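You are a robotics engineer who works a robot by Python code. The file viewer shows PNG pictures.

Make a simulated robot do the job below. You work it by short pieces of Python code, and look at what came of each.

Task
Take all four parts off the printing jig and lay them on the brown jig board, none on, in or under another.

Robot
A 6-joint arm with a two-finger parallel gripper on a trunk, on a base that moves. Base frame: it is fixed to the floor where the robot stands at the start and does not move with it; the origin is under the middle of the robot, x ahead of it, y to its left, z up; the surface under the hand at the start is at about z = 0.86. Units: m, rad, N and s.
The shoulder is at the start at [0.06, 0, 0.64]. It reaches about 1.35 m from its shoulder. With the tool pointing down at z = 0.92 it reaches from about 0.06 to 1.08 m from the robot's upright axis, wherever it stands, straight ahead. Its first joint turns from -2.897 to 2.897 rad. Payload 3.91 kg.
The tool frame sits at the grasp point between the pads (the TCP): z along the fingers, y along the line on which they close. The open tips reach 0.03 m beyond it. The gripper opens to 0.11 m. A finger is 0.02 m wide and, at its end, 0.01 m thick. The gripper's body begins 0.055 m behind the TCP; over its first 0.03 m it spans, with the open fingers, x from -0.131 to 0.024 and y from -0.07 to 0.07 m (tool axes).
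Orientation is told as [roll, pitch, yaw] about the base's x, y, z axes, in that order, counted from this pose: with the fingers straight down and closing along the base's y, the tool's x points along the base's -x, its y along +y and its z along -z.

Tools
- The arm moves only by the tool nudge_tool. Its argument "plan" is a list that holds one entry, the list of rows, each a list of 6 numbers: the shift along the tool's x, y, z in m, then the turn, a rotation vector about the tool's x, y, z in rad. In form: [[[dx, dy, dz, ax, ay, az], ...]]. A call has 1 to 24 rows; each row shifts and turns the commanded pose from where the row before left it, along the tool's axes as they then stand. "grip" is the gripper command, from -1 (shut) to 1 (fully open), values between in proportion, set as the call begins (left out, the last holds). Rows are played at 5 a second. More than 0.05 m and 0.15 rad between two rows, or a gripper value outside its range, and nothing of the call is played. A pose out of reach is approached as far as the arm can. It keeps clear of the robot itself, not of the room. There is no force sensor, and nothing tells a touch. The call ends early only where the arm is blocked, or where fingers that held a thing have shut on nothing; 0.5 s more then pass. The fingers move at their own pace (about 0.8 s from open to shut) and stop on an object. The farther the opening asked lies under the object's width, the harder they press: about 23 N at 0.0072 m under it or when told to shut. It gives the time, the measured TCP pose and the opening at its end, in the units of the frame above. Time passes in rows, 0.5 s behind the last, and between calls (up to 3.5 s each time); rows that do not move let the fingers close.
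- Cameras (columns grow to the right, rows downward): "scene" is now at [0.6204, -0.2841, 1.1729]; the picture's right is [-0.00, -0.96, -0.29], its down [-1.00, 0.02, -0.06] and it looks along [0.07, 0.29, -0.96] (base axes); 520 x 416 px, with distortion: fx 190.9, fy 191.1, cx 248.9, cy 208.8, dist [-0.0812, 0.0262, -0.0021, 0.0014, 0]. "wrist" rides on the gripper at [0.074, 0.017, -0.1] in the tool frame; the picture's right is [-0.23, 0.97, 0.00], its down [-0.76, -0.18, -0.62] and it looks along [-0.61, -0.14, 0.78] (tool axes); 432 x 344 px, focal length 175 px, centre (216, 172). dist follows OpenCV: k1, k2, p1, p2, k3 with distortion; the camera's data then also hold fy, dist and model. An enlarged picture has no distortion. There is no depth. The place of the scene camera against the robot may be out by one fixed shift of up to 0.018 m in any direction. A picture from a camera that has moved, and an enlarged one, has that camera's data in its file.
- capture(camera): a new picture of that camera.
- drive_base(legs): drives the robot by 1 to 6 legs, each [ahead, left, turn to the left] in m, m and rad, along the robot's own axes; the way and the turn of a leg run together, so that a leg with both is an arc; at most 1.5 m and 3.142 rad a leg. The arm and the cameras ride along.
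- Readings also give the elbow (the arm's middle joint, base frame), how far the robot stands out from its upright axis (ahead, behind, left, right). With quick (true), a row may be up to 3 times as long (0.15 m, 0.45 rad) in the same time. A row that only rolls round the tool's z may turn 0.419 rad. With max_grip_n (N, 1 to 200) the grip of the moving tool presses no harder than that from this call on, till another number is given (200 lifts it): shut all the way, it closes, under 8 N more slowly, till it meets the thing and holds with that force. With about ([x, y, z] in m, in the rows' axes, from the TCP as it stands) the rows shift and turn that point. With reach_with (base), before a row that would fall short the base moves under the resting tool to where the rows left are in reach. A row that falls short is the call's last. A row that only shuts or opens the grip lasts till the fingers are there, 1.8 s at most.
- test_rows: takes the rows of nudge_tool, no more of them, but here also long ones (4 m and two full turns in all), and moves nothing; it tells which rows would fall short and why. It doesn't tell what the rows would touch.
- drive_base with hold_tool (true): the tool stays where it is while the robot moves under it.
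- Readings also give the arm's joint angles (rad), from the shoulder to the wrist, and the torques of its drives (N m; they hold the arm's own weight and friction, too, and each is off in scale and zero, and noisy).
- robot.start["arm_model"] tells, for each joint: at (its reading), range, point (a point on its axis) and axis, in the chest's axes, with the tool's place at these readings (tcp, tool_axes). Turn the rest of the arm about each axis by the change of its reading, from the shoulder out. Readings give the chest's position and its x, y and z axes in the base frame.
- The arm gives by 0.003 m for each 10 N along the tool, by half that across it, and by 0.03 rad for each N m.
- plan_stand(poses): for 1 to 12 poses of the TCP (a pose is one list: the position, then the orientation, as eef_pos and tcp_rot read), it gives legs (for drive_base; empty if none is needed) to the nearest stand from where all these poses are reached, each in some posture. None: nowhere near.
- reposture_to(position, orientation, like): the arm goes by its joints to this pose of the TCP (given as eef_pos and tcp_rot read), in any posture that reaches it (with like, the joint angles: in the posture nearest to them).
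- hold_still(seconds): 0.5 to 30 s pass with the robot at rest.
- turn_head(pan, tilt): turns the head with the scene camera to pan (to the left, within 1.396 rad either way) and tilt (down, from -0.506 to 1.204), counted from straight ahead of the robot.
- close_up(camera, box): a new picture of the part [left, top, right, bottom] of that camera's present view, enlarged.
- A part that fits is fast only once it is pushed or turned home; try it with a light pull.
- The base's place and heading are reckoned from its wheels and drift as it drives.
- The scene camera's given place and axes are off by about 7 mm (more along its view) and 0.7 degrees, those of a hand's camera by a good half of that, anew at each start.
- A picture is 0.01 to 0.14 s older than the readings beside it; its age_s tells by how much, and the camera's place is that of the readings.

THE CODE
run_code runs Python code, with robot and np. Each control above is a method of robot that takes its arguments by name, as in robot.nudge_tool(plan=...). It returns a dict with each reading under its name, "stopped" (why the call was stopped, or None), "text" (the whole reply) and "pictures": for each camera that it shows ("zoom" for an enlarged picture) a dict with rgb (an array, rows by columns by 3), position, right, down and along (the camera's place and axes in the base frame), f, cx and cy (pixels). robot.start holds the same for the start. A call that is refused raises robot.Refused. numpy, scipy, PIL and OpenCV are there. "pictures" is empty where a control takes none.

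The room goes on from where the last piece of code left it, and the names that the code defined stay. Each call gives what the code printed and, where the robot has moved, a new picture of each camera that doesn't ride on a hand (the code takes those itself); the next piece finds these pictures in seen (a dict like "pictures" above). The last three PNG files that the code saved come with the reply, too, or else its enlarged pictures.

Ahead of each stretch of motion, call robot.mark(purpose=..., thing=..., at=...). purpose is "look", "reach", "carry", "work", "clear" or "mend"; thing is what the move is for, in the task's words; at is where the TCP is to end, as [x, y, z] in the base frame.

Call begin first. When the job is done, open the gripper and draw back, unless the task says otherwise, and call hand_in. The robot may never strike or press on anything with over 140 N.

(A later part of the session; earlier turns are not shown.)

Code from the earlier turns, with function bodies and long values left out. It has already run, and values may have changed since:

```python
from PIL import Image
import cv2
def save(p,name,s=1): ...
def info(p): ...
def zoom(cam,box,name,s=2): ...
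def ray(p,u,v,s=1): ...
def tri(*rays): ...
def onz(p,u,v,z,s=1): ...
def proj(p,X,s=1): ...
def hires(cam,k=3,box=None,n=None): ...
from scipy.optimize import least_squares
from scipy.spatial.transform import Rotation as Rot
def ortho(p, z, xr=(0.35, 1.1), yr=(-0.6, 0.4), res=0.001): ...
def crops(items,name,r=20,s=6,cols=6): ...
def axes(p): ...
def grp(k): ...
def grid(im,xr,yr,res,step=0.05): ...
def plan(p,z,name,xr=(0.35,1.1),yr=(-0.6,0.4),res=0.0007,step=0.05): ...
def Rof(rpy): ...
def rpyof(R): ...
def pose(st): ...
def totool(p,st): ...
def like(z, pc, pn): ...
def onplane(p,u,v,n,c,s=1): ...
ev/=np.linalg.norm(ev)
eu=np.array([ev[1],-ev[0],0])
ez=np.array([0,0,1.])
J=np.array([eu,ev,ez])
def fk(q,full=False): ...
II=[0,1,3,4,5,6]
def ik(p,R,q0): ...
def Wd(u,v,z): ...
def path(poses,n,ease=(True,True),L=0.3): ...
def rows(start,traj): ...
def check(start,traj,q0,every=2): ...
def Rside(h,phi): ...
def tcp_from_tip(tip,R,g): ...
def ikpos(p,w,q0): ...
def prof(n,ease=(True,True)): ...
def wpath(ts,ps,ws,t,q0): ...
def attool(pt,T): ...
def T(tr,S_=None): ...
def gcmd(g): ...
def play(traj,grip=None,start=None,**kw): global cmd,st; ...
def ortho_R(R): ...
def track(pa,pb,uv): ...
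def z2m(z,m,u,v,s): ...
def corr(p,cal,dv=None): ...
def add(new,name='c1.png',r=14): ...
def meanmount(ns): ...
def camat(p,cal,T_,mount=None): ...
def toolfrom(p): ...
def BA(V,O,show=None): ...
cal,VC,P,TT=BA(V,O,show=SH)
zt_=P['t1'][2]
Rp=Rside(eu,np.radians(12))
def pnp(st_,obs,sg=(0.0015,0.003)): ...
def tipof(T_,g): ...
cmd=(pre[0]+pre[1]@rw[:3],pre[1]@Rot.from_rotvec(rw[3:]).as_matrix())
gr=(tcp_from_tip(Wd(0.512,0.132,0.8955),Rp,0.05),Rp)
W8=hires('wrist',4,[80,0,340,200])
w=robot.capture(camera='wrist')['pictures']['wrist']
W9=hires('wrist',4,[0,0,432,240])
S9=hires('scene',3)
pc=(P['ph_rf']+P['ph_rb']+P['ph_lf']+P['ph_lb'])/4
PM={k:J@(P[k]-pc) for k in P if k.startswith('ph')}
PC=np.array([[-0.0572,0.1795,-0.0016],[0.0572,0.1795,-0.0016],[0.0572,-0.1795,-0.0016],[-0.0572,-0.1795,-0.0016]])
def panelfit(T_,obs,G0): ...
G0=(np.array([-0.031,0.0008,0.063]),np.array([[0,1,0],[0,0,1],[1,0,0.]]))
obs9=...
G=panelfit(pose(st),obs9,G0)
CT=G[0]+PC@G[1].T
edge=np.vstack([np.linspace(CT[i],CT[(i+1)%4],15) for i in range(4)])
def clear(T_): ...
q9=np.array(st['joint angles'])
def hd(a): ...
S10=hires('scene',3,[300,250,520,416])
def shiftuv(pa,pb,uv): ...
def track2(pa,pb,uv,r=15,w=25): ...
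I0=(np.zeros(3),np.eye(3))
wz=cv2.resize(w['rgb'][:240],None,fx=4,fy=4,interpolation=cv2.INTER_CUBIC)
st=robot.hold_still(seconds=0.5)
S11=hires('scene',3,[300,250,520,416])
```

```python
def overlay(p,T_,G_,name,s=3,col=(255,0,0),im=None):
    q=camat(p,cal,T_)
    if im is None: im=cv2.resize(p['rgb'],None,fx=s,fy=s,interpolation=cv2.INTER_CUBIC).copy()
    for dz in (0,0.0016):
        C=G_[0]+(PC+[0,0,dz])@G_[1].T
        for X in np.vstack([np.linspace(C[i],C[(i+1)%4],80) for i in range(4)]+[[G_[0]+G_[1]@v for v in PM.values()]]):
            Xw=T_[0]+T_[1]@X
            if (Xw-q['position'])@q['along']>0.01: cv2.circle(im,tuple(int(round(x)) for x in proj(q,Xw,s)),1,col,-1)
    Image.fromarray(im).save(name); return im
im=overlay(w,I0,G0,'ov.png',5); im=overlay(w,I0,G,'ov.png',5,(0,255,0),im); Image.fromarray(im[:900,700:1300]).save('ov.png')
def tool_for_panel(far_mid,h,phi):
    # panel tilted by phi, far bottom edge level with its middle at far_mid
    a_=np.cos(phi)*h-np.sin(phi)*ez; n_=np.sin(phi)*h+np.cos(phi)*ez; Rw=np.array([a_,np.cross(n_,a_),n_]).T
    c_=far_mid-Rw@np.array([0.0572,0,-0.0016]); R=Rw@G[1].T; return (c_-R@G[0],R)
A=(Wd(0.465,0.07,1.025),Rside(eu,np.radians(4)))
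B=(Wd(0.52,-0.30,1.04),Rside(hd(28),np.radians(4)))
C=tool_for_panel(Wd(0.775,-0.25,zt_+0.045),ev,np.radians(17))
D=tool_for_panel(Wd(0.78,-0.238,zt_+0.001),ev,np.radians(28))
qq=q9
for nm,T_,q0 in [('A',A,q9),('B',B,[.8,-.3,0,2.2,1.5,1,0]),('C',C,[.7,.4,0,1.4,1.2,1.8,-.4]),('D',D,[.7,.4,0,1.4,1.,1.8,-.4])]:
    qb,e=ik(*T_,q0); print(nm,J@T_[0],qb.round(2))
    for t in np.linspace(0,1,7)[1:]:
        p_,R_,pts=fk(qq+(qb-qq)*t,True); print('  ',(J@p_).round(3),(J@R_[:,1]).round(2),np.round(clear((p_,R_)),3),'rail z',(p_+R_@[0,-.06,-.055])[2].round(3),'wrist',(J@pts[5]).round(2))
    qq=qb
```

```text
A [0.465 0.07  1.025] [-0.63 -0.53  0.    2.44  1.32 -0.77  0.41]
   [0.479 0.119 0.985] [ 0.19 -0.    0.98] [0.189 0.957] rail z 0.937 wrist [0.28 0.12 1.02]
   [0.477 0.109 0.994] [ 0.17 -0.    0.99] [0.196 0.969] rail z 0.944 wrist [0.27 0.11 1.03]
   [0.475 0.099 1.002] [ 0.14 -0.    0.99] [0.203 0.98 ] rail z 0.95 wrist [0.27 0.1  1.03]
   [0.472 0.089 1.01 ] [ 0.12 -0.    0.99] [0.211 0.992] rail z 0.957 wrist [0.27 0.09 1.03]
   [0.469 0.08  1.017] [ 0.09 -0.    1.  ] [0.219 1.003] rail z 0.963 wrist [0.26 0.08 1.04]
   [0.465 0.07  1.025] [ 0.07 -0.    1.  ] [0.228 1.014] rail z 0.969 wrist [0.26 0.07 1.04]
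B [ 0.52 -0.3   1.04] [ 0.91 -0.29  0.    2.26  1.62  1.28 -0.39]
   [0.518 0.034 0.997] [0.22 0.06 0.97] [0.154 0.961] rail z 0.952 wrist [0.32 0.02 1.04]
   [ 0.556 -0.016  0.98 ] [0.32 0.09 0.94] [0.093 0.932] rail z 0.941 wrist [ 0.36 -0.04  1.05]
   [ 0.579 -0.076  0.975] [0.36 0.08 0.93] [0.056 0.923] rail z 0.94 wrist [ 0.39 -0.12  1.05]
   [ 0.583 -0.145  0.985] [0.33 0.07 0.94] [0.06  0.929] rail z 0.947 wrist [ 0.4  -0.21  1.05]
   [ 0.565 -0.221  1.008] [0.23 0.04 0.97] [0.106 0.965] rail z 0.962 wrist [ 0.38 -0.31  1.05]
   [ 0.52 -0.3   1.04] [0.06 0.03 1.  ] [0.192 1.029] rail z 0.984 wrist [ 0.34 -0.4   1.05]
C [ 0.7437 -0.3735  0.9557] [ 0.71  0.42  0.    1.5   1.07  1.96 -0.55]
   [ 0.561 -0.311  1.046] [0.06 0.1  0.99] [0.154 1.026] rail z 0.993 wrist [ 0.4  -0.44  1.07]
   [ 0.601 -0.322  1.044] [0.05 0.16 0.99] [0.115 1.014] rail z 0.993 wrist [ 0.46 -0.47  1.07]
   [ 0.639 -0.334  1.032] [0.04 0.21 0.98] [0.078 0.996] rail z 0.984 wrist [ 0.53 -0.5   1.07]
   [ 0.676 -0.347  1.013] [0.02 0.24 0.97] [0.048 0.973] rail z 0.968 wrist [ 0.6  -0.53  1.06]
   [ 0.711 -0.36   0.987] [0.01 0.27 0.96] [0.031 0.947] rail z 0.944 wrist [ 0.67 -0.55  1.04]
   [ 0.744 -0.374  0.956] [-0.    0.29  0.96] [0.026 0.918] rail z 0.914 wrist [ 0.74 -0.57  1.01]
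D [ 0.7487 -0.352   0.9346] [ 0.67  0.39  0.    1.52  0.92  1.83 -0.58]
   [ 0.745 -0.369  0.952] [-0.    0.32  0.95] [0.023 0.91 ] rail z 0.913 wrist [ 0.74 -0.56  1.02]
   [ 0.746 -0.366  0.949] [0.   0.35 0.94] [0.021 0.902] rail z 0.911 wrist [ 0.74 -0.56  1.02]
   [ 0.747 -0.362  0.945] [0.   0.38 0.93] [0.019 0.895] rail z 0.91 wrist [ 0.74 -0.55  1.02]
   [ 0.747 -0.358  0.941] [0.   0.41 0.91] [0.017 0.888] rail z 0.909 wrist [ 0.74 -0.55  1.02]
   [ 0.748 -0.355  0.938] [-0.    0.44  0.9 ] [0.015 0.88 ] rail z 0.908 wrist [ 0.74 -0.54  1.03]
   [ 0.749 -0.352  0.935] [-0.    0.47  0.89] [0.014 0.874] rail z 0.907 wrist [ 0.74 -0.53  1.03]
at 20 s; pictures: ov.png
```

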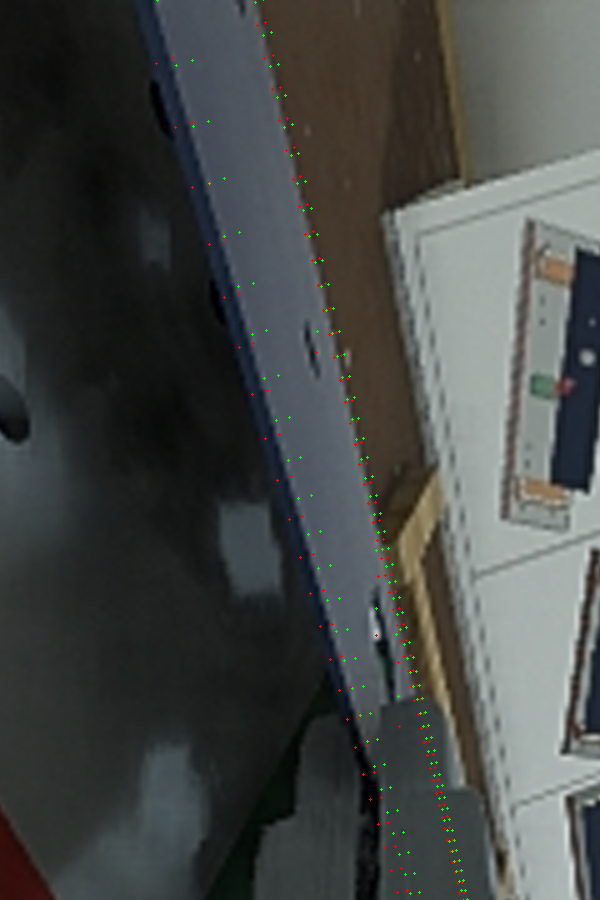

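```python
def repo(T_,q0):
    global st,cmd
    qb,e=ik(*T_,q0)
    st=robot.reposture_to(position=T_[0].tolist(),orientation=rpyof(T_[1]).tolist(),like=qb.tolist()); cmd=T_
    p,R=pose(st); print('stopped',st['stopped'],'| uvz',J@p,'err',J@(p-cmd[0]),J@Rot.from_matrix(R@cmd[1].T).as_rotvec(),'g',st['grip_width'],'q',st['joint angles'],'tq',st['joint torques'],'t',st['clock'])
A=(Wd(0.465,0.08,1.04),Rside(eu,np.radians(4)))
repo(A,q9)
W12=hires('wrist',4,[0,0,432,240]); save(W12,'W12.png'); f3=zoom('wrist',[180,120,252,177],'f1.png',2.4); st12=st
print([np.array(track2(W9,W12,uv,r=r_,w=20))-shiftuv(W9,W12,uv) for uv,r_ in [((806,250),12),((865,490),10)]])
```

```text
stopped None | uvz [0.465  0.0791 1.0398] err [ 0.     -0.0009 -0.0002] [ 0.002   0.003  -0.0034] g 0.0016 q [-0.66, -0.525, 0.0, 2.402, 1.367, -0.796, 0.361] tq [0.56, 4.04, 1.14, -26.35, -1.97, -1.49, -0.11] t 20.9
[array([0.    , 2.3333]), array([0.1111, 2.2222])]
at 21 s; pictures: scene, W12.png, f1.png
```

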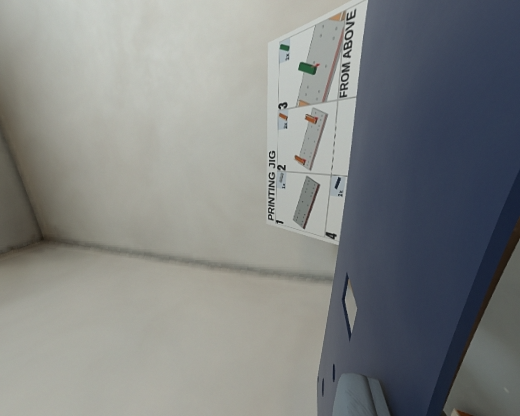

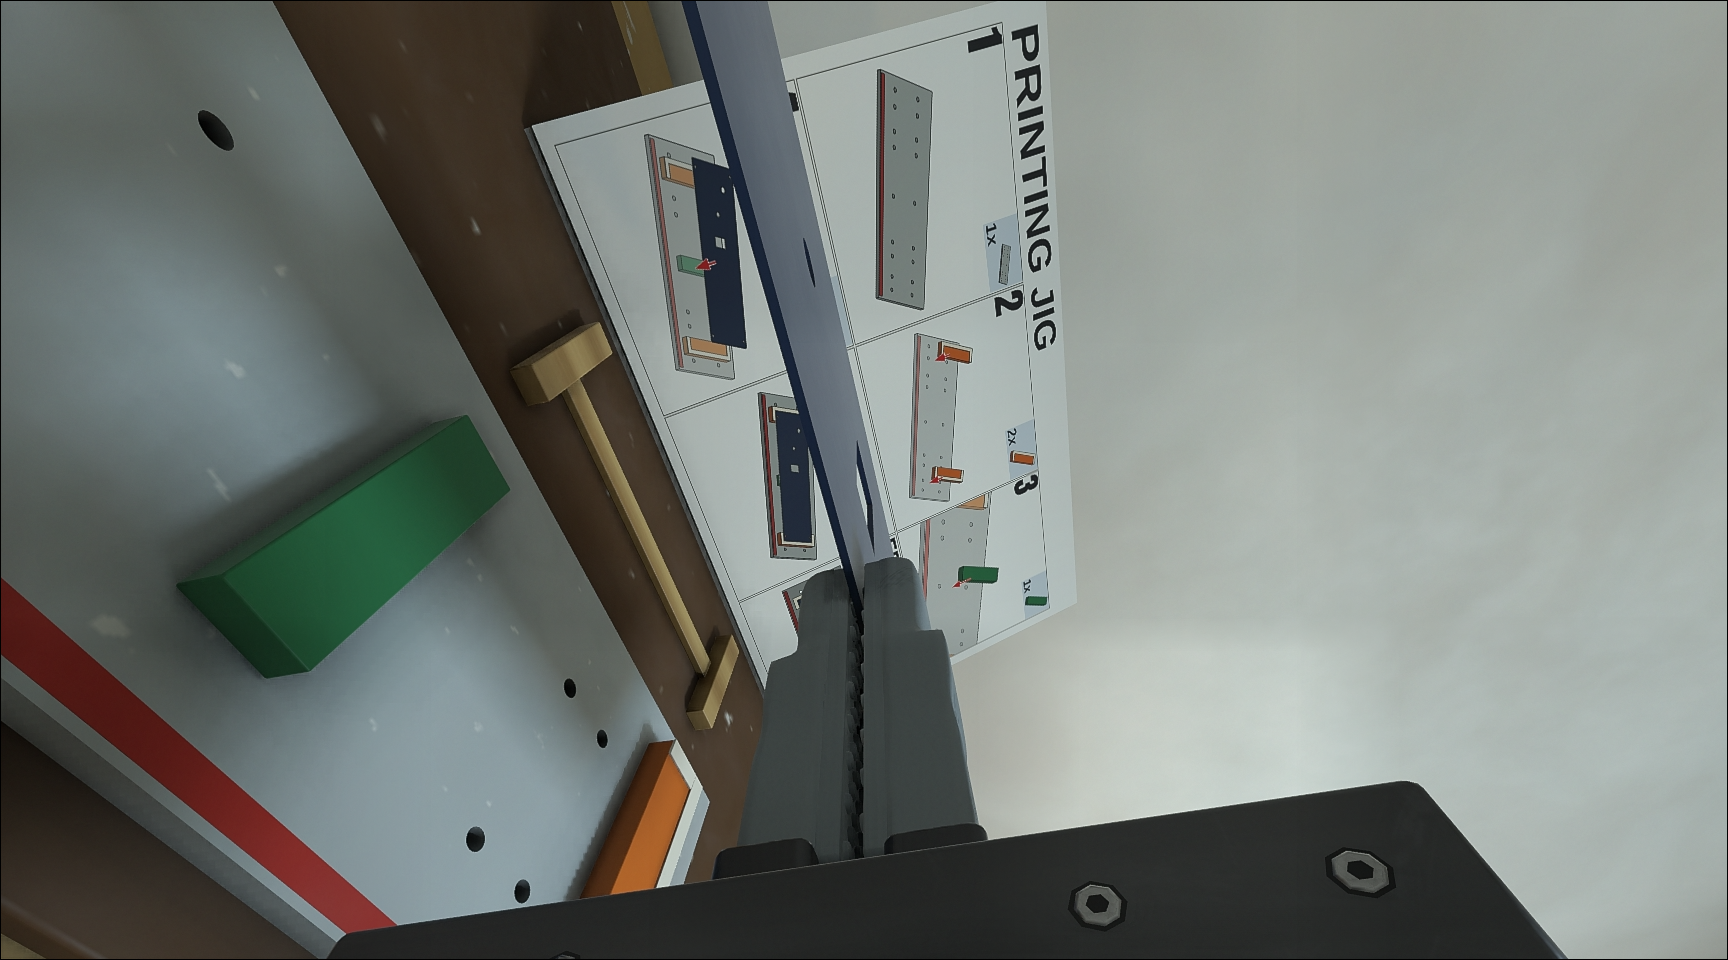

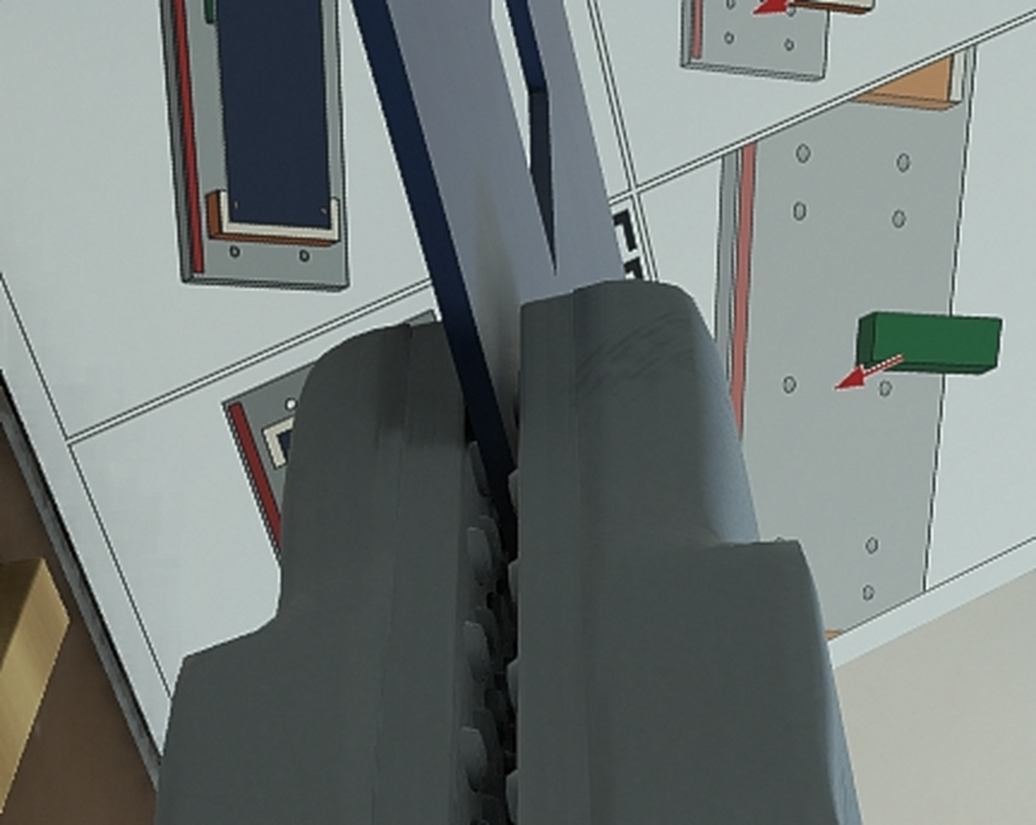

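```python
S12=hires('scene',3); save(S12,'S12.png')
obs12=[(S12,k,track2(S9,S12,uv,r=(15 if k[3]=='w' else 8 if k=='ph_lb' else 20))) for p,k,uv in obs9[:7]]
crops([(k,p,*uv) for p,k,uv in obs9[:7]+obs12],'c1.png',r=40,s=3,cols=7)
G12=panelfit(pose(st),obs12+[(W12,k,(uv[0],uv[1]+2.3)) for p,k,uv in obs9[7:]],G)
print(G12[0]+PC@G12[1].T)
```

```text
[-0.0003  0.0002 -0.0006  0.0035 -0.0035 -0.002 ] [ -0.5  -1.3  16.3  18.   -0.    1.3  23.2 -31.6  -0.5   0.6   0.1  -2.    0.9   0.1   1.4  -0.2   0.4  -1.8   0.5  -3.    2.4   0.6]
[[ 0.1485  0.      0.0103]
 [ 0.1516 -0.0009  0.1246]
 [-0.2072 -0.0011  0.1345]
 [-0.2104 -0.0002  0.0202]]
at 21 s; pictures: S12.png, c1.png
```

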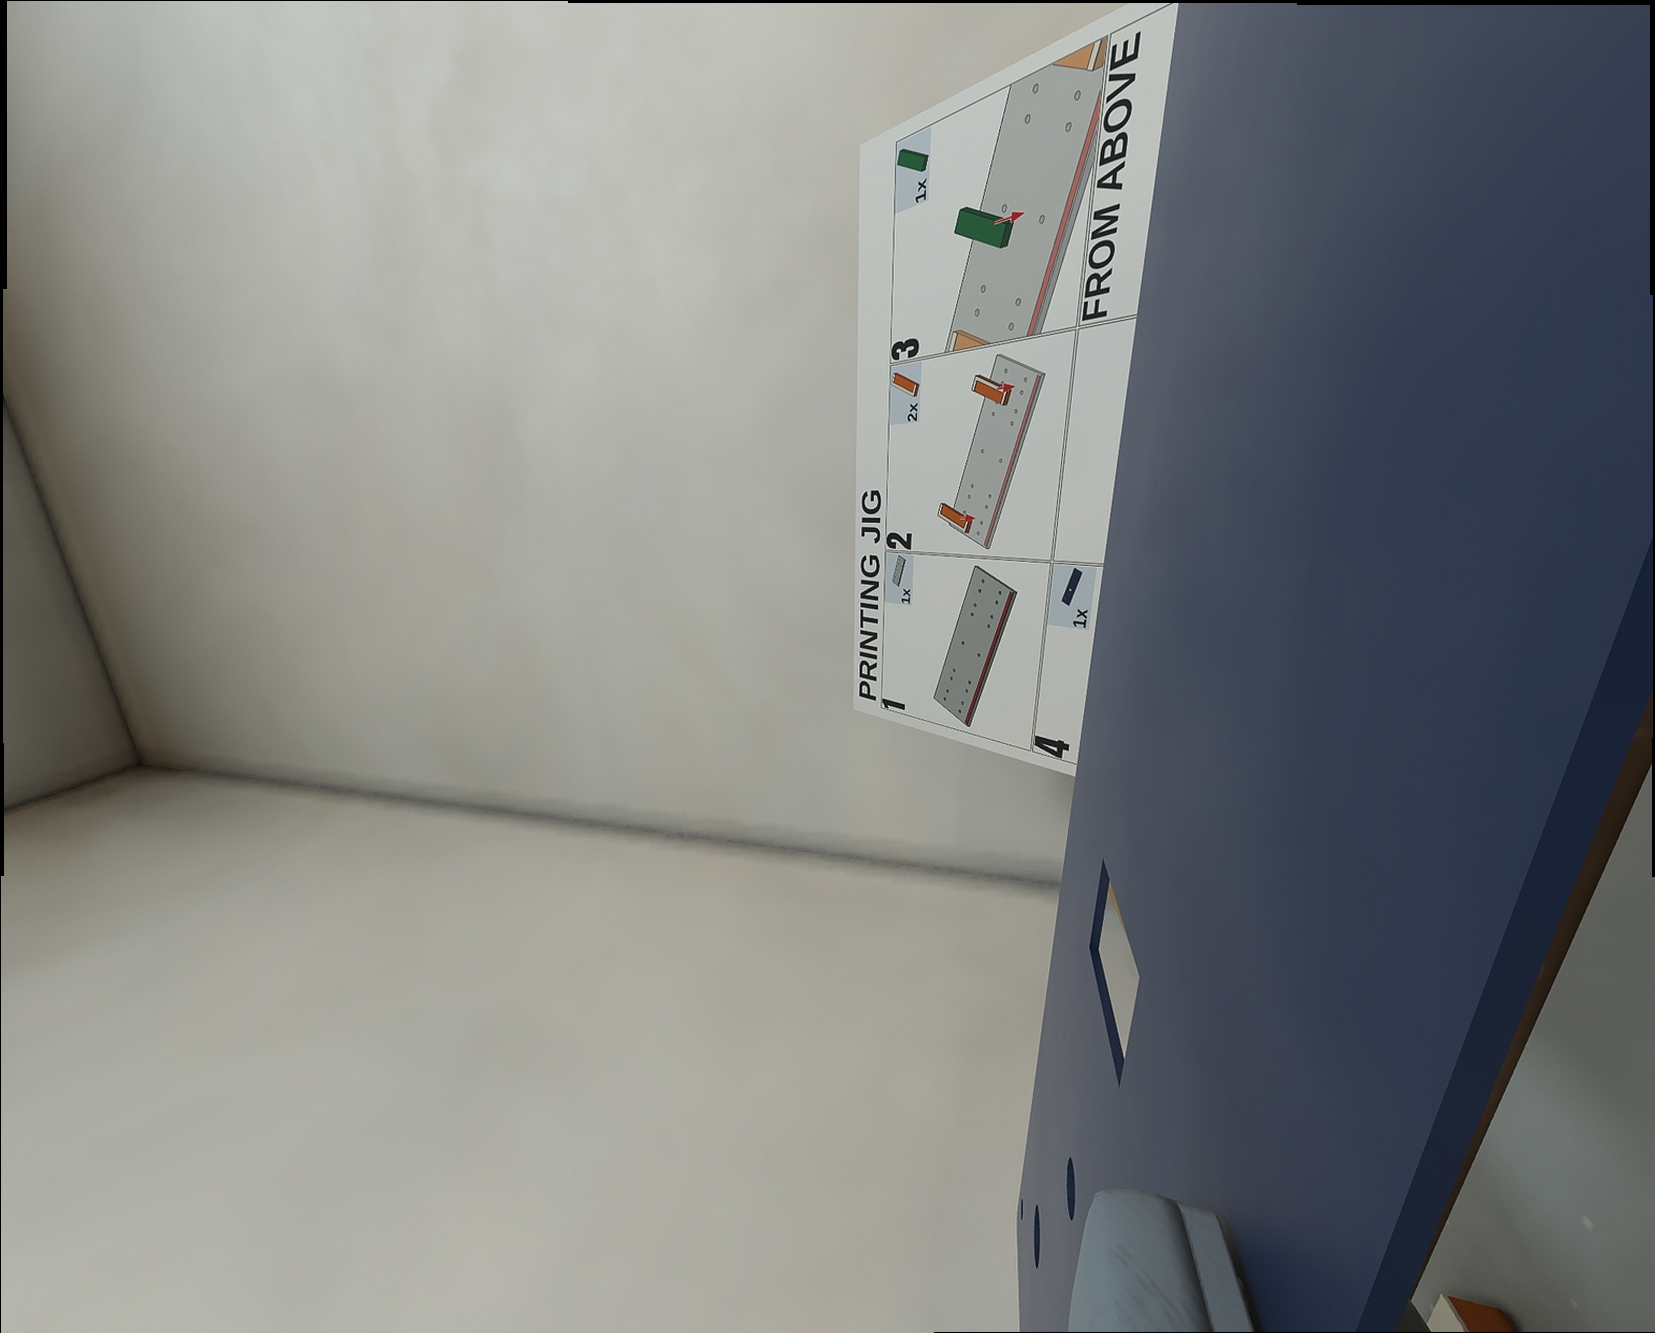

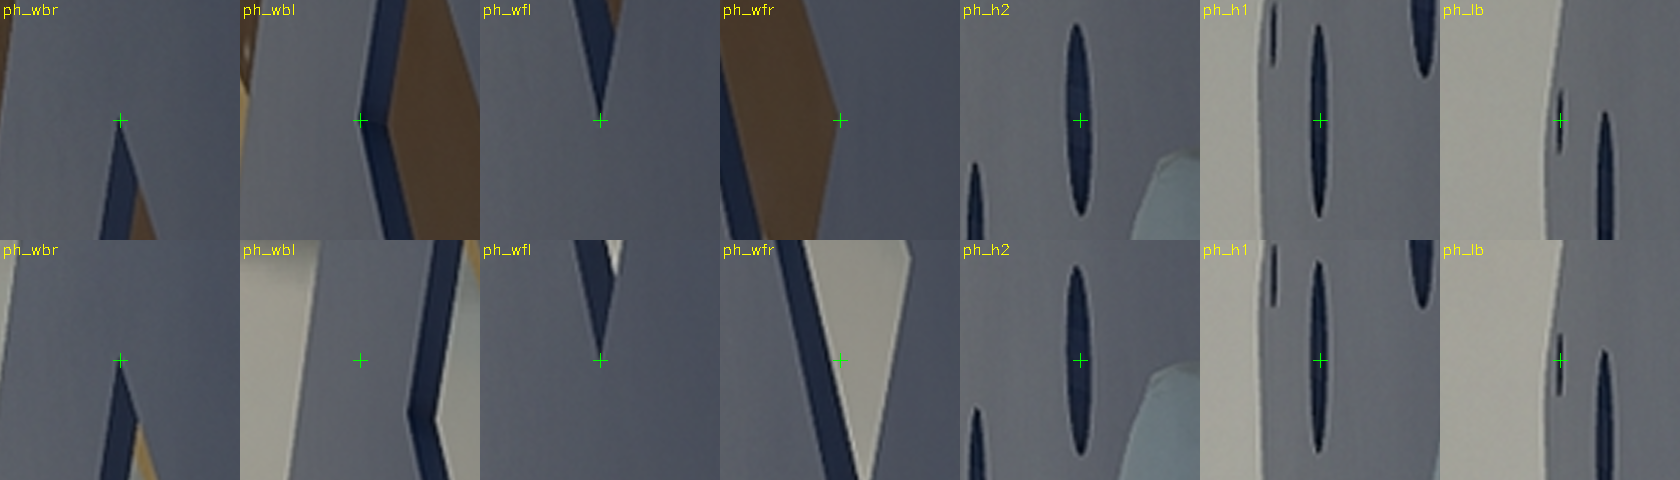

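```python
B=(Wd(0.52,-0.30,1.055),Rside(hd(28),np.radians(4)))
qq=np.array(st['joint angles']); qb,e=ik(*B,[.8,-.3,0,2.2,1.5,1,0])
cl=np.array([clear(fk(qq+(qb-qq)*t)) for t in np.linspace(0,1,21)]); print(cl.min(0))
assert cl[:,0].min()>0.05 and cl[:,1].min()>0.935
repo(B,qb)
W13=hires('wrist',4,[0,0,432,240]); save(W13,'W13.png'); f3=zoom('wrist',[180,120,252,177],'f1.png',2.4); st13=st
print([np.array(track2(W12,W13,uv,r=r_,w=20))-shiftuv(W12,W13,uv) for uv,r_ in [((806,250),12),((865,490),10)]])
```

```text
[0.0586 0.9482]
Traceback (most recent call last):
  File "code41", line 6, in <module>
    repo(B,qb)
    ~~~~^^^^^^
  File "code39", line 5, in repo
    st=robot.reposture_to(position=T_[0].tolist(),orientation=rpyof(T_[1]).tolist(),like=qb.tolist()); cmd=T_
Refused: it found no way there; nothing moved
at 21 s; pictures: scene
```

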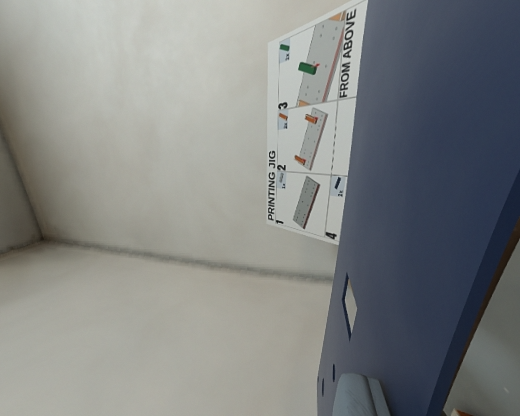

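```python
for u_,v_,z_,a_,f_ in [(0.52,-0.30,1.055,28,4),(0.52,-0.30,1.055,28,14),(0.52,-0.30,1.07,28,14),(0.53,-0.33,1.07,38,14),(0.52,-0.28,1.06,28,16),(0.54,-0.34,1.08,45,16)]:
    B=(Wd(u_,v_,z_),Rside(hd(a_),np.radians(f_))); qb,e=ik(*B,[.8,-.3,0,2.2,1.5,1,0]); TS=[fk(qq+(qb-qq)*t) for t in np.linspace(0,1,21)]
    qc,_=ik(*C,[.7,.4,0,1.4,1.2,1.8,-.4]); T2=[fk(qb+(qc-qb)*t) for t in np.linspace(0,1,21)]
    print((u_,v_,z_,a_,f_),qb.round(2),'sag',round(1.04-min(t[0][2] for t in TS),3),'clear',np.array([clear(t) for t in TS]).min(0),'tilt',np.degrees(np.arccos(min(t[1][2,1] for t in TS))).round(),'| next',np.array([clear(t) for t in T2]).min(0),np.degrees(np.arccos(min(t[1][2,1] for t in T2))).round())
```

```text
(0.52, -0.3, 1.055, 28, 4) [ 0.91 -0.3   0.    2.24  1.61  1.27 -0.36] sag 0.043 clear [0.0586 0.9482] tilt 20.0 | next [0.026  0.9177] 17.0
(0.52, -0.3, 1.055, 28, 14) [ 0.89 -0.31  0.    2.18  1.41  1.21 -0.23] sag 0.023 clear [0.0729 0.9691] tilt 20.0 | next [0.026  0.9177] 18.0
(0.52, -0.3, 1.07, 28, 14) [ 0.89 -0.32  0.    2.16  1.4   1.22 -0.2 ] sag 0.015 clear [0.0773 0.981 ] tilt 19.0 | next [0.026  0.9177] 18.0
(0.53, -0.33, 1.07, 38, 14) [ 0.94 -0.21  0.    2.07  1.36  1.43 -0.26] sag 0.016 clear [0.0379 0.9743] tilt 21.0 | next [0.026  0.9177] 17.0
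(0.52, -0.28, 1.06, 28, 16) [ 0.85 -0.34  0.    2.18  1.37  1.17 -0.17] sag 0.016 clear [0.0806 0.9779] tilt 19.0 | next [0.0256 0.9177] 19.0
(0.54, -0.34, 1.08, 45, 16) [ 0.94 -0.15  0.    1.98  1.29  1.53 -0.26] sag 0.007 clear [0.0169 0.9817] tilt 22.0 | next [0.026  0.9177] 18.0
at 21 s; pictures: none, as the robot has not moved
```

```python
B=(Wd(0.52,-0.29,1.06),Rside(hd(28),np.radians(15)))
repo(B,[.85,-.34,0,2.18,1.37,1.17,-.17])
W13=hires('wrist',4,[0,0,432,240]); save(W13,'W13.png'); f3=zoom('wrist',[180,120,252,177],'f1.png',2.4); st13=st
print([np.array(track2(W12,W13,uv,r=r_,w=20))-shiftuv(W12,W13,uv) for uv,r_ in [((806,250),12),((865,490),10)]])
```

```text
Traceback (most recent call last):
  File "code43", line 3, in <module>
    repo(B,[.85,-.34,0,2.18,1.37,1.17,-.17])
    ~~~~^^^^^^^^^^^^^^^^^^^^^^^^^^^^^^^^^^^^
  File "code39", line 5, in repo
    st=robot.reposture_to(position=T_[0].tolist(),orientation=rpyof(T_[1]).tolist(),like=qb.tolist()); cmd=T_
Refused: it found no way there; nothing moved
at 21 s; pictures: scene
```

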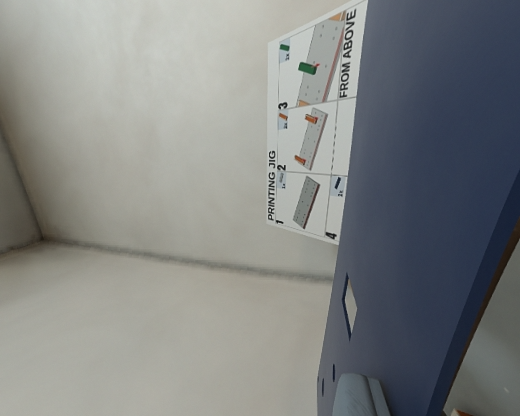

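```python
CH=np.array(st['chest position']); CA=np.array(st['chest axes']).T
Snow=pose(st); qq=np.array(st['joint angles']); print(fk(qq)[0]-Snow[0],Rot.from_matrix(fk(qq)[1]@Snow[1].T).as_rotvec())
G=G12
C=tool_for_panel(Wd(0.775,-0.25,zt_+0.045),ev,np.radians(17))
# option Y: over the top, level panel
wY=[cmd,(Wd(0.48,-0.10,1.04),Rside(hd(8),np.radians(-8))),(Wd(0.55,-0.32,1.03),Rside(hd(45),np.radians(2))),(Wd(0.68,-0.385,1.0),Rside(hd(80),np.radians(12))),C]
trY=path(wY,24); check(cmd,trY,qq,1); print(T(trY,cmd))
# option X: through the straight wrist
qA,_=ik(*cmd,qq); B=(Wd(0.53,-0.31,1.06),Rside(hd(35),np.radians(14))); qb,_=ik(*B,qb); qc,_=ik(*C,qc)
for n in range(16,25):
    t2,Q=wpath([0,0.5,1],[cmd[0],Wd(0.49,-0.11,1.06),B[0]],[qA[4:],(qA[4:]+qb[4:])/2,qb[4:]],prof(n,(True,False)),qA)
    print(n,Q[:,5][np.abs(Q[:,5])<0.15].round(2),T(t2,cmd)[:150])
```

```text
[-0.0013  0.0026  0.0006] [-0.0006 -0.0013  0.0018]
max step 0.0395 0.123
0 uvz [0.4652 0.0745 1.04  ] q [-0.64 -0.53  2.41  1.34 -0.77  0.38] wrist [0.26 0.07 1.05] elb [-0.16 -0.28  1.17] 
1 uvz [0.4658 0.0598 1.04  ] q [-0.59 -0.55  2.43  1.28 -0.73  0.42] wrist [0.26 0.06 1.05] elb [-0.18 -0.27  1.17] 
2 uvz [0.467  0.0364 1.04  ] q [-0.51 -0.58  2.46  1.18 -0.66  0.5 ] wrist [0.26 0.03 1.04] elb [-0.2  -0.26  1.16] 
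3 uvz [0.4693 0.0046 1.04  ] q [-0.37 -0.62  2.49  0.97 -0.54  0.67] wrist [ 0.26 -0.    1.03] elb [-0.24 -0.23  1.15] 
4 uvz [ 0.4729 -0.0347  1.04  ] q [-0.18 -0.64  2.51  0.54 -0.43  1.07] wrist [ 0.27 -0.05  1.02] elb [-0.27 -0.18  1.14] 
5 uvz [ 0.4769 -0.0723  1.04  ] q [ 0.03 -0.65  2.53 -0.07 -0.42  1.64] wrist [ 0.27 -0.1   1.02] elb [-0.27 -0.11  1.14] 
6 uvz [ 0.481 -0.108  1.04 ] q [ 0.23 -0.63  2.53 -0.51 -0.55  2.06] wrist [ 0.28 -0.14  1.01] elb [-0.26 -0.05  1.15] 
7 uvz [ 0.4867 -0.1435  1.0396] q [ 0.42 -0.58  2.52 -0.81 -0.72  2.32] wrist [ 0.29 -0.18  1.01] elb [-0.22 -0.    1.16] 
8 uvz [ 0.4945 -0.1789  1.0388] q [ 0.59 -0.52  2.49 -1.02 -0.92  2.48] wrist [ 0.3  -0.24  1.01] elb [-0.16  0.02  1.18] 
9 uvz [ 0.504  -0.2133  1.0376] q [ 0.72 -0.44  2.43 -1.18 -1.1   2.57] wrist [ 0.31 -0.29  1.01] elb [-0.11  0.02  1.2 ] 
10 uvz [ 0.5148 -0.2456  1.036 ] q [ 0.81 -0.35  2.36 -1.31 -1.26  2.63] wrist [ 0.33 -0.34  1.02] elb [-0.06 -0.01  1.21] 
11 uvz [ 0.5264 -0.275   1.0342] q [ 0.87 -0.26  2.29 -1.43 -1.38  2.66] wrist [ 0.36 -0.39  1.03] elb [-0.02 -0.04  1.22] 
12 uvz [ 0.5384 -0.3003  1.0321] q [ 0.9  -0.18  2.21 -1.53 -1.48  2.68] wrist [ 0.38 -0.43  1.03] elb [ 0.01 -0.07  1.23] 
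13 uvz [ 0.5505 -0.3207  1.0299] q [ 0.91 -0.11  2.13 -1.61 -1.57  2.69] wrist [ 0.41 -0.47  1.04] elb [ 0.04 -0.1   1.23] 
14 uvz [ 0.5659 -0.3386  1.0272] q [ 0.91 -0.04  2.05 -1.68 -1.64  2.69] wrist [ 0.44 -0.5   1.04] elb [ 0.06 -0.14  1.23] 
15 uvz [ 0.5865 -0.3554  1.0236] q [ 0.9   0.04  1.96 -1.76 -1.72  2.69] wrist [ 0.48 -0.53  1.04] elb [ 0.09 -0.17  1.23] 
16 uvz [ 0.6108 -0.3698  1.0189] q [ 0.88  0.12  1.86 -1.83 -1.8   2.68] wrist [ 0.52 -0.55  1.05] elb [ 0.12 -0.21  1.22] 
17 uvz [ 0.637  -0.3803  1.0129] q [ 0.85  0.2   1.76 -1.89 -1.86  2.67] wrist [ 0.57 -0.57  1.05] elb [ 0.15 -0.24  1.21] 
18 uvz [ 0.6637 -0.3853  1.0055] q [ 0.81  0.27  1.67 -1.94 -1.92  2.66] wrist [ 0.62 -0.58  1.05] elb [ 0.19 -0.27  1.2 ] 
19 uvz [ 0.6897 -0.3839  0.9955] q [ 0.78  0.32  1.6  -1.98 -1.96  2.65] wrist [ 0.66 -0.58  1.04] elb [ 0.21 -0.28  1.19] 
20 uvz [ 0.7119 -0.3807  0.9806] q [ 0.75  0.37  1.56 -2.02 -1.97  2.63] wrist [ 0.69 -0.58  1.03] elb [ 0.24 -0.29  1.18] 
21 uvz [ 0.729  -0.3772  0.9671] q [ 0.73  0.4   1.52 -2.05 -1.97  2.61] wrist [ 0.72 -0.57  1.02] elb [ 0.25 -0.3   1.17] 
22 uvz [ 0.7396 -0.3744  0.9585] q [ 0.71  0.42  1.51 -2.07 -1.96  2.6 ] wrist [ 0.73 -0.57  1.02] elb [ 0.26 -0.3   1.16] 
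23 uvz [ 0.7436 -0.3732  0.9552] q [ 0.71  0.43  1.5  -2.07 -1.96  2.59] wrist [ 0.74 -0.57  1.01] elb [ 0.27 -0.31  1.16] 
every row is in reach
16 [-0.04  0.11] every row is in reach
17 [-0.09  0.05] every row is in reach
18 [-0.14 -0.    0.13] every row is in reach
19 [-0.05  0.08] every row is in reach
20 [-0.09  0.03  0.15] every row is in reach
21 [-0.13 -0.02  0.1 ] every row is in reach
22 [-0.05  0.05] every row is in reach
23 [-0.09  0.01  0.12] every row is in reach
24 [-0.12 -0.02  0.07] every row is in reach
at 21 s; pictures: scene
```

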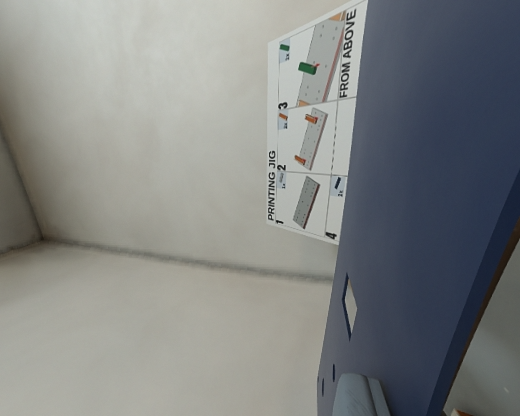

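```python
C=tool_for_panel(Wd(0.778,-0.246,zt_+0.025),ev,np.radians(22)); qc,_=ik(*C,qc)
B=(Wd(0.53,-0.30,1.055),Rside(hd(35),np.radians(14))); qb,_=ik(*B,qb)
B2=(Wd(0.67,-0.385,1.015),Rside(hd(75),np.radians(16))); qb2,_=ik(*B2,qc)
ts=[0,0.29,0.58,0.84,1]
trX,Q=wpath(ts,[cmd[0],Wd(0.485,-0.11,1.06),B[0],B2[0],C[0]],[qA[4:],(qA[4:]+qb[4:])/2,qb[4:],qb2[4:],qc[4:]],prof(24),qA)
trX=[(p,ortho_R(R)) for p,R in trX]; trX[-1]=C
com=np.array([p+R@G[0] for p,R in [cmd,cmd]+trX+[C]]); acc=np.diff(com,2,axis=0)/0.04
for (p,R),q,a_ in zip(trX,Q,acc[1:]): print((J@p).round(3),(J@R[:,1]).round(2),q[II].round(2),np.round(clear((p,R)),3),a_.round(2))
rw=rows(cmd,trX); print(np.linalg.norm(rw[:,:3],axis=1).max(),np.linalg.norm(rw[:,3:],axis=1).max()); print(T(trX,cmd))
for dp in (-0.02,-0.012,-0.008,-0.004,0,0.004,0.008,0.012,0.02):
    t2=[(p,R@Rot.from_rotvec([dp,0,0]).as_matrix()) for p,R in trX[:14]]; p,R=t2[-1]
    print(dp,T(t2+[(p,R@Rot.from_rotvec([0,0,1.2]).as_matrix()),(p,R@Rot.from_rotvec([0,0,-1.2]).as_matrix())],cmd)[:170])
```

```text
[0.465 0.076 1.041] [0.07 0.   1.  ] [-0.64 -0.53  2.41  1.36 -0.76  0.36] [0.234 1.029] [ 0.   -0.16  0.02]
[0.466 0.064 1.043] [0.08 0.   1.  ] [-0.59 -0.55  2.41  1.36 -0.7   0.34] [0.23  1.031] [ 0.   -0.17  0.02]
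[0.468 0.045 1.046] [0.1  0.01 1.  ] [-0.51 -0.58  2.41  1.36 -0.59  0.31] [0.226 1.032] [ 0.   -0.18  0.02]
[0.471 0.019 1.05 ] [0.11 0.03 0.99] [-0.4  -0.62  2.41  1.36 -0.45  0.27] [0.221 1.032] [-0.   -0.19  0.01]
[ 0.474 -0.014  1.054] [0.13 0.05 0.99] [-0.24 -0.65  2.41  1.37 -0.26  0.21] [0.217 1.031] [-0.   -0.01 -0.03]
[ 0.478 -0.047  1.057] [0.15 0.08 0.99] [-0.08 -0.66  2.4   1.37 -0.08  0.16] [0.213 1.029] [-0.   -0.   -0.04]
[ 0.482 -0.081  1.059] [0.16 0.1  0.98] [ 0.09 -0.66  2.39  1.37  0.11  0.1 ] [0.212 1.024] [ 0.    0.01 -0.05]
[ 0.485 -0.114  1.06 ] [0.19 0.13 0.97] [ 0.26 -0.64  2.37  1.37  0.29  0.05] [0.209 1.019] [ 0.03 -0.02 -0.03]
[ 0.491 -0.149  1.06 ] [0.21 0.15 0.97] [ 0.42 -0.61  2.35  1.38  0.49 -0.01] [0.204 1.015] [ 0.05  0.   -0.01]
[ 0.497 -0.186  1.059] [0.23 0.16 0.96] [ 0.57 -0.55  2.31  1.38  0.69 -0.07] [0.197 1.012] [0.04 0.06 0.  ]
[ 0.506 -0.222  1.058] [0.24 0.16 0.96] [ 0.7  -0.48  2.27  1.38  0.89 -0.13] [0.19  1.013] [0.03 0.09 0.02]
[ 0.515 -0.256  1.057] [0.23 0.15 0.96] [ 0.8  -0.39  2.22  1.38  1.08 -0.18] [0.183 1.016] [0.01 0.12 0.03]
[ 0.524 -0.285  1.056] [0.21 0.14 0.97] [ 0.87 -0.31  2.16  1.39  1.24 -0.23] [0.177 1.021] [0.03 0.12 0.01]
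[ 0.536 -0.31   1.054] [0.19 0.14 0.97] [ 0.9  -0.22  2.11  1.38  1.38 -0.28] [0.17 1.02] [ 0.21  0.04 -0.08]
[ 0.557 -0.335  1.05 ] [0.17 0.14 0.98] [ 0.91 -0.11  2.03  1.35  1.52 -0.32] [0.153 1.014] [ 0.15  0.05 -0.08]
[ 0.586 -0.357  1.043] [0.15 0.16 0.98] [ 0.9   0.01  1.92  1.31  1.65 -0.35] [0.13  1.007] [ 0.06  0.08 -0.07]
[ 0.619 -0.374  1.034] [0.12 0.2  0.97] [ 0.87  0.12  1.8   1.25  1.76 -0.39] [0.106 0.997] [-0.01  0.13 -0.06]
[ 0.651 -0.384  1.023] [0.09 0.24 0.97] [ 0.83  0.21  1.7   1.19  1.84 -0.42] [0.085 0.985] [-0.06  0.18 -0.05]
[ 0.678 -0.384  1.011] [0.06 0.28 0.96] [ 0.8   0.27  1.63  1.14  1.87 -0.46] [0.067 0.972] [-0.03  0.06 -0.16]
[ 0.703 -0.38   0.992] [0.04 0.31 0.95] [ 0.76  0.32  1.58  1.09  1.89 -0.5 ] [0.049 0.95 ] [-0.12  0.02  0.01]
[ 0.722 -0.376  0.974] [0.02 0.34 0.94] [ 0.73  0.36  1.54  1.05  1.9  -0.53] [0.037 0.929] [-0.11  0.    0.1 ]
[ 0.735 -0.371  0.959] [0.01 0.35 0.94] [ 0.71  0.39  1.52  1.02  1.91 -0.55] [0.029 0.912] [-0.11 -0.03  0.14]
[ 0.744 -0.367  0.949] [0.   0.36 0.93] [ 0.7   0.41  1.51  1.01  1.91 -0.56] [0.023 0.901] [-0.11 -0.05  0.16]
[ 0.747 -0.365  0.946] [-0.    0.37  0.93] [ 0.69  0.42  1.5   1.    1.91 -0.56] [0.021 0.897] [-0.07 -0.04  0.1 ]
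0.03839357579580489 0.1588190868239743
every row is in reach
-0.02 would fall short: row 7, 8, 9, 10, 11, 12, 13, 14, 15, 16 (row 7: the arm can't take that pose from this posture; short by 0.021 m and 0.017 rad; another posture of the a
-0.012 would fall short: row 7, 8, 9, 10, 11, 12, 13, 14, 15, 16 (row 7: the arm can't take that pose from this posture; short by 0.021 m and 0.017 rad; another posture of the a
-0.008 would fall short: row 7 (row 7: the arm can't take that pose from this posture; short by 0.017 m and 0.017 rad; another posture of the arm reaches the last pose; with rea
-0.004 every row is in reach
0 every row is in reach
0.004 every row is in reach
0.008 would fall short: row 7 (row 7: the arm can't take that pose from this posture; short by 0.022 m and 0.035 rad; another posture of the arm reaches the last pose; with rea
0.012 would fall short: row 7, 8, 9, 10, 11, 12, 13, 14, 15, 16 (row 7: the arm can't take that pose from this posture; short by 0.021 m and 0.035 rad; another posture of the a
0.02 would fall short: row 7, 8, 9, 10, 11, 12, 13, 14, 15, 16 (row 7: the arm can't take that pose from this posture; short by 0.027 m and 0.035 rad; another posture of the a
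at 21 s; pictures: scene
```

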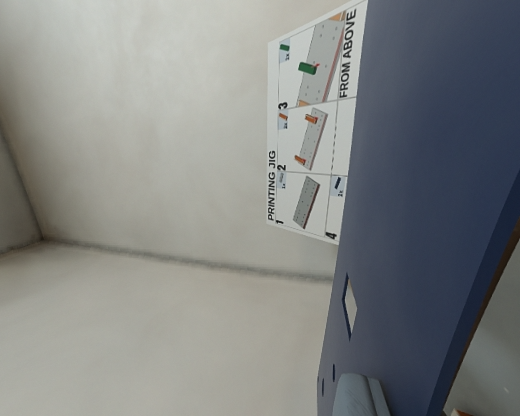

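```python
ts=[0,0.27,0.54,0.835,1]
trX,Q=wpath(ts,[cmd[0],Wd(0.485,-0.11,1.06),B[0],B2[0],C[0]],[qA[4:],(qA[4:]+qb[4:])/2,qb[4:],qb2[4:],qc[4:]],prof(24),qA)
trX=[(p,ortho_R(R)) for p,R in trX]; trX[-1]=C
rw=rows(cmd,trX); print(np.linalg.norm(rw[:,:3],axis=1).max(),np.linalg.norm(rw[:,3:],axis=1).max(),np.array([clear(t) for t in trX]).min(0),Q[:,5].round(2))
tests=[T([(p,R@Rot.from_rotvec([dp,0,0]).as_matrix()) for p,R in trX],cmd) for dp in (-0.003,0,0.003)]; print(tests)
if all(t=='every row is in reach' for t in tests):
    play(trX); print(st['text'])
    W13=hires('wrist',4,[0,0,432,240]); save(W13,'W13.png'); S13=hires('scene',3); save(S13,'S13.png'); f3=zoom('wrist',[180,120,252,177],'f1.png',2.4); st13=st
```

```text
0.040855689895167316 0.13900270148513663 [0.021  0.8969] [-0.76 -0.69 -0.58 -0.42 -0.22 -0.03  0.17  0.38  0.59  0.82  1.03  1.21  1.35  1.48  1.6   1.7   1.79  1.85  1.87  1.89  1.9   1.91  1.91  1.91]
['every row is in reach', 'every row is in reach', 'every row is in reach']
stopped None | uvz [ 0.7481 -0.3642  0.9448] err [ 0.0015  0.0012 -0.001 ] [-0.0031 -0.0022 -0.0008] g 0.0016 q [0.691, 0.403, 0.0, 1.513, 0.998, 1.904, -0.571] tq [1.04, -52.59, 1.62, -22.76, 2.27, 0.85, 0.07] t 27.2
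clock: 27.2
eef_pos: [0.7024, -0.4461, 0.9448]
tcp_rot: [1.192, -0.013, -0.139]
grip_width: 0.0016
joint angles: [0.691, 0.403, 0.0, 1.513, 0.998, 1.904, -0.571]
joint torques: [1.04, -52.59, 1.62, -22.76, 2.27, 0.85, 0.07]
elbow: [0.2588, -0.2951, 1.1688]
joints allow a turn about the tool's z of: [3.142, -1.92]
robot x, y, heading: [-0.0135, -0.1127, 0.003]
stands out: [0.816, 0.305, 0.305, 0.584]
chest position: [0.051, -0.123, 0.6385]
chest axes: [[1.0, 0.0034, -0.0044], [-0.0034, 1.0, 0.0025], [0.0044, -0.0025, 1.0]]
head pan, tilt: [0.302, 0.298]
at 27 s; pictures: scene, W13.png, S13.png, f1.png
```

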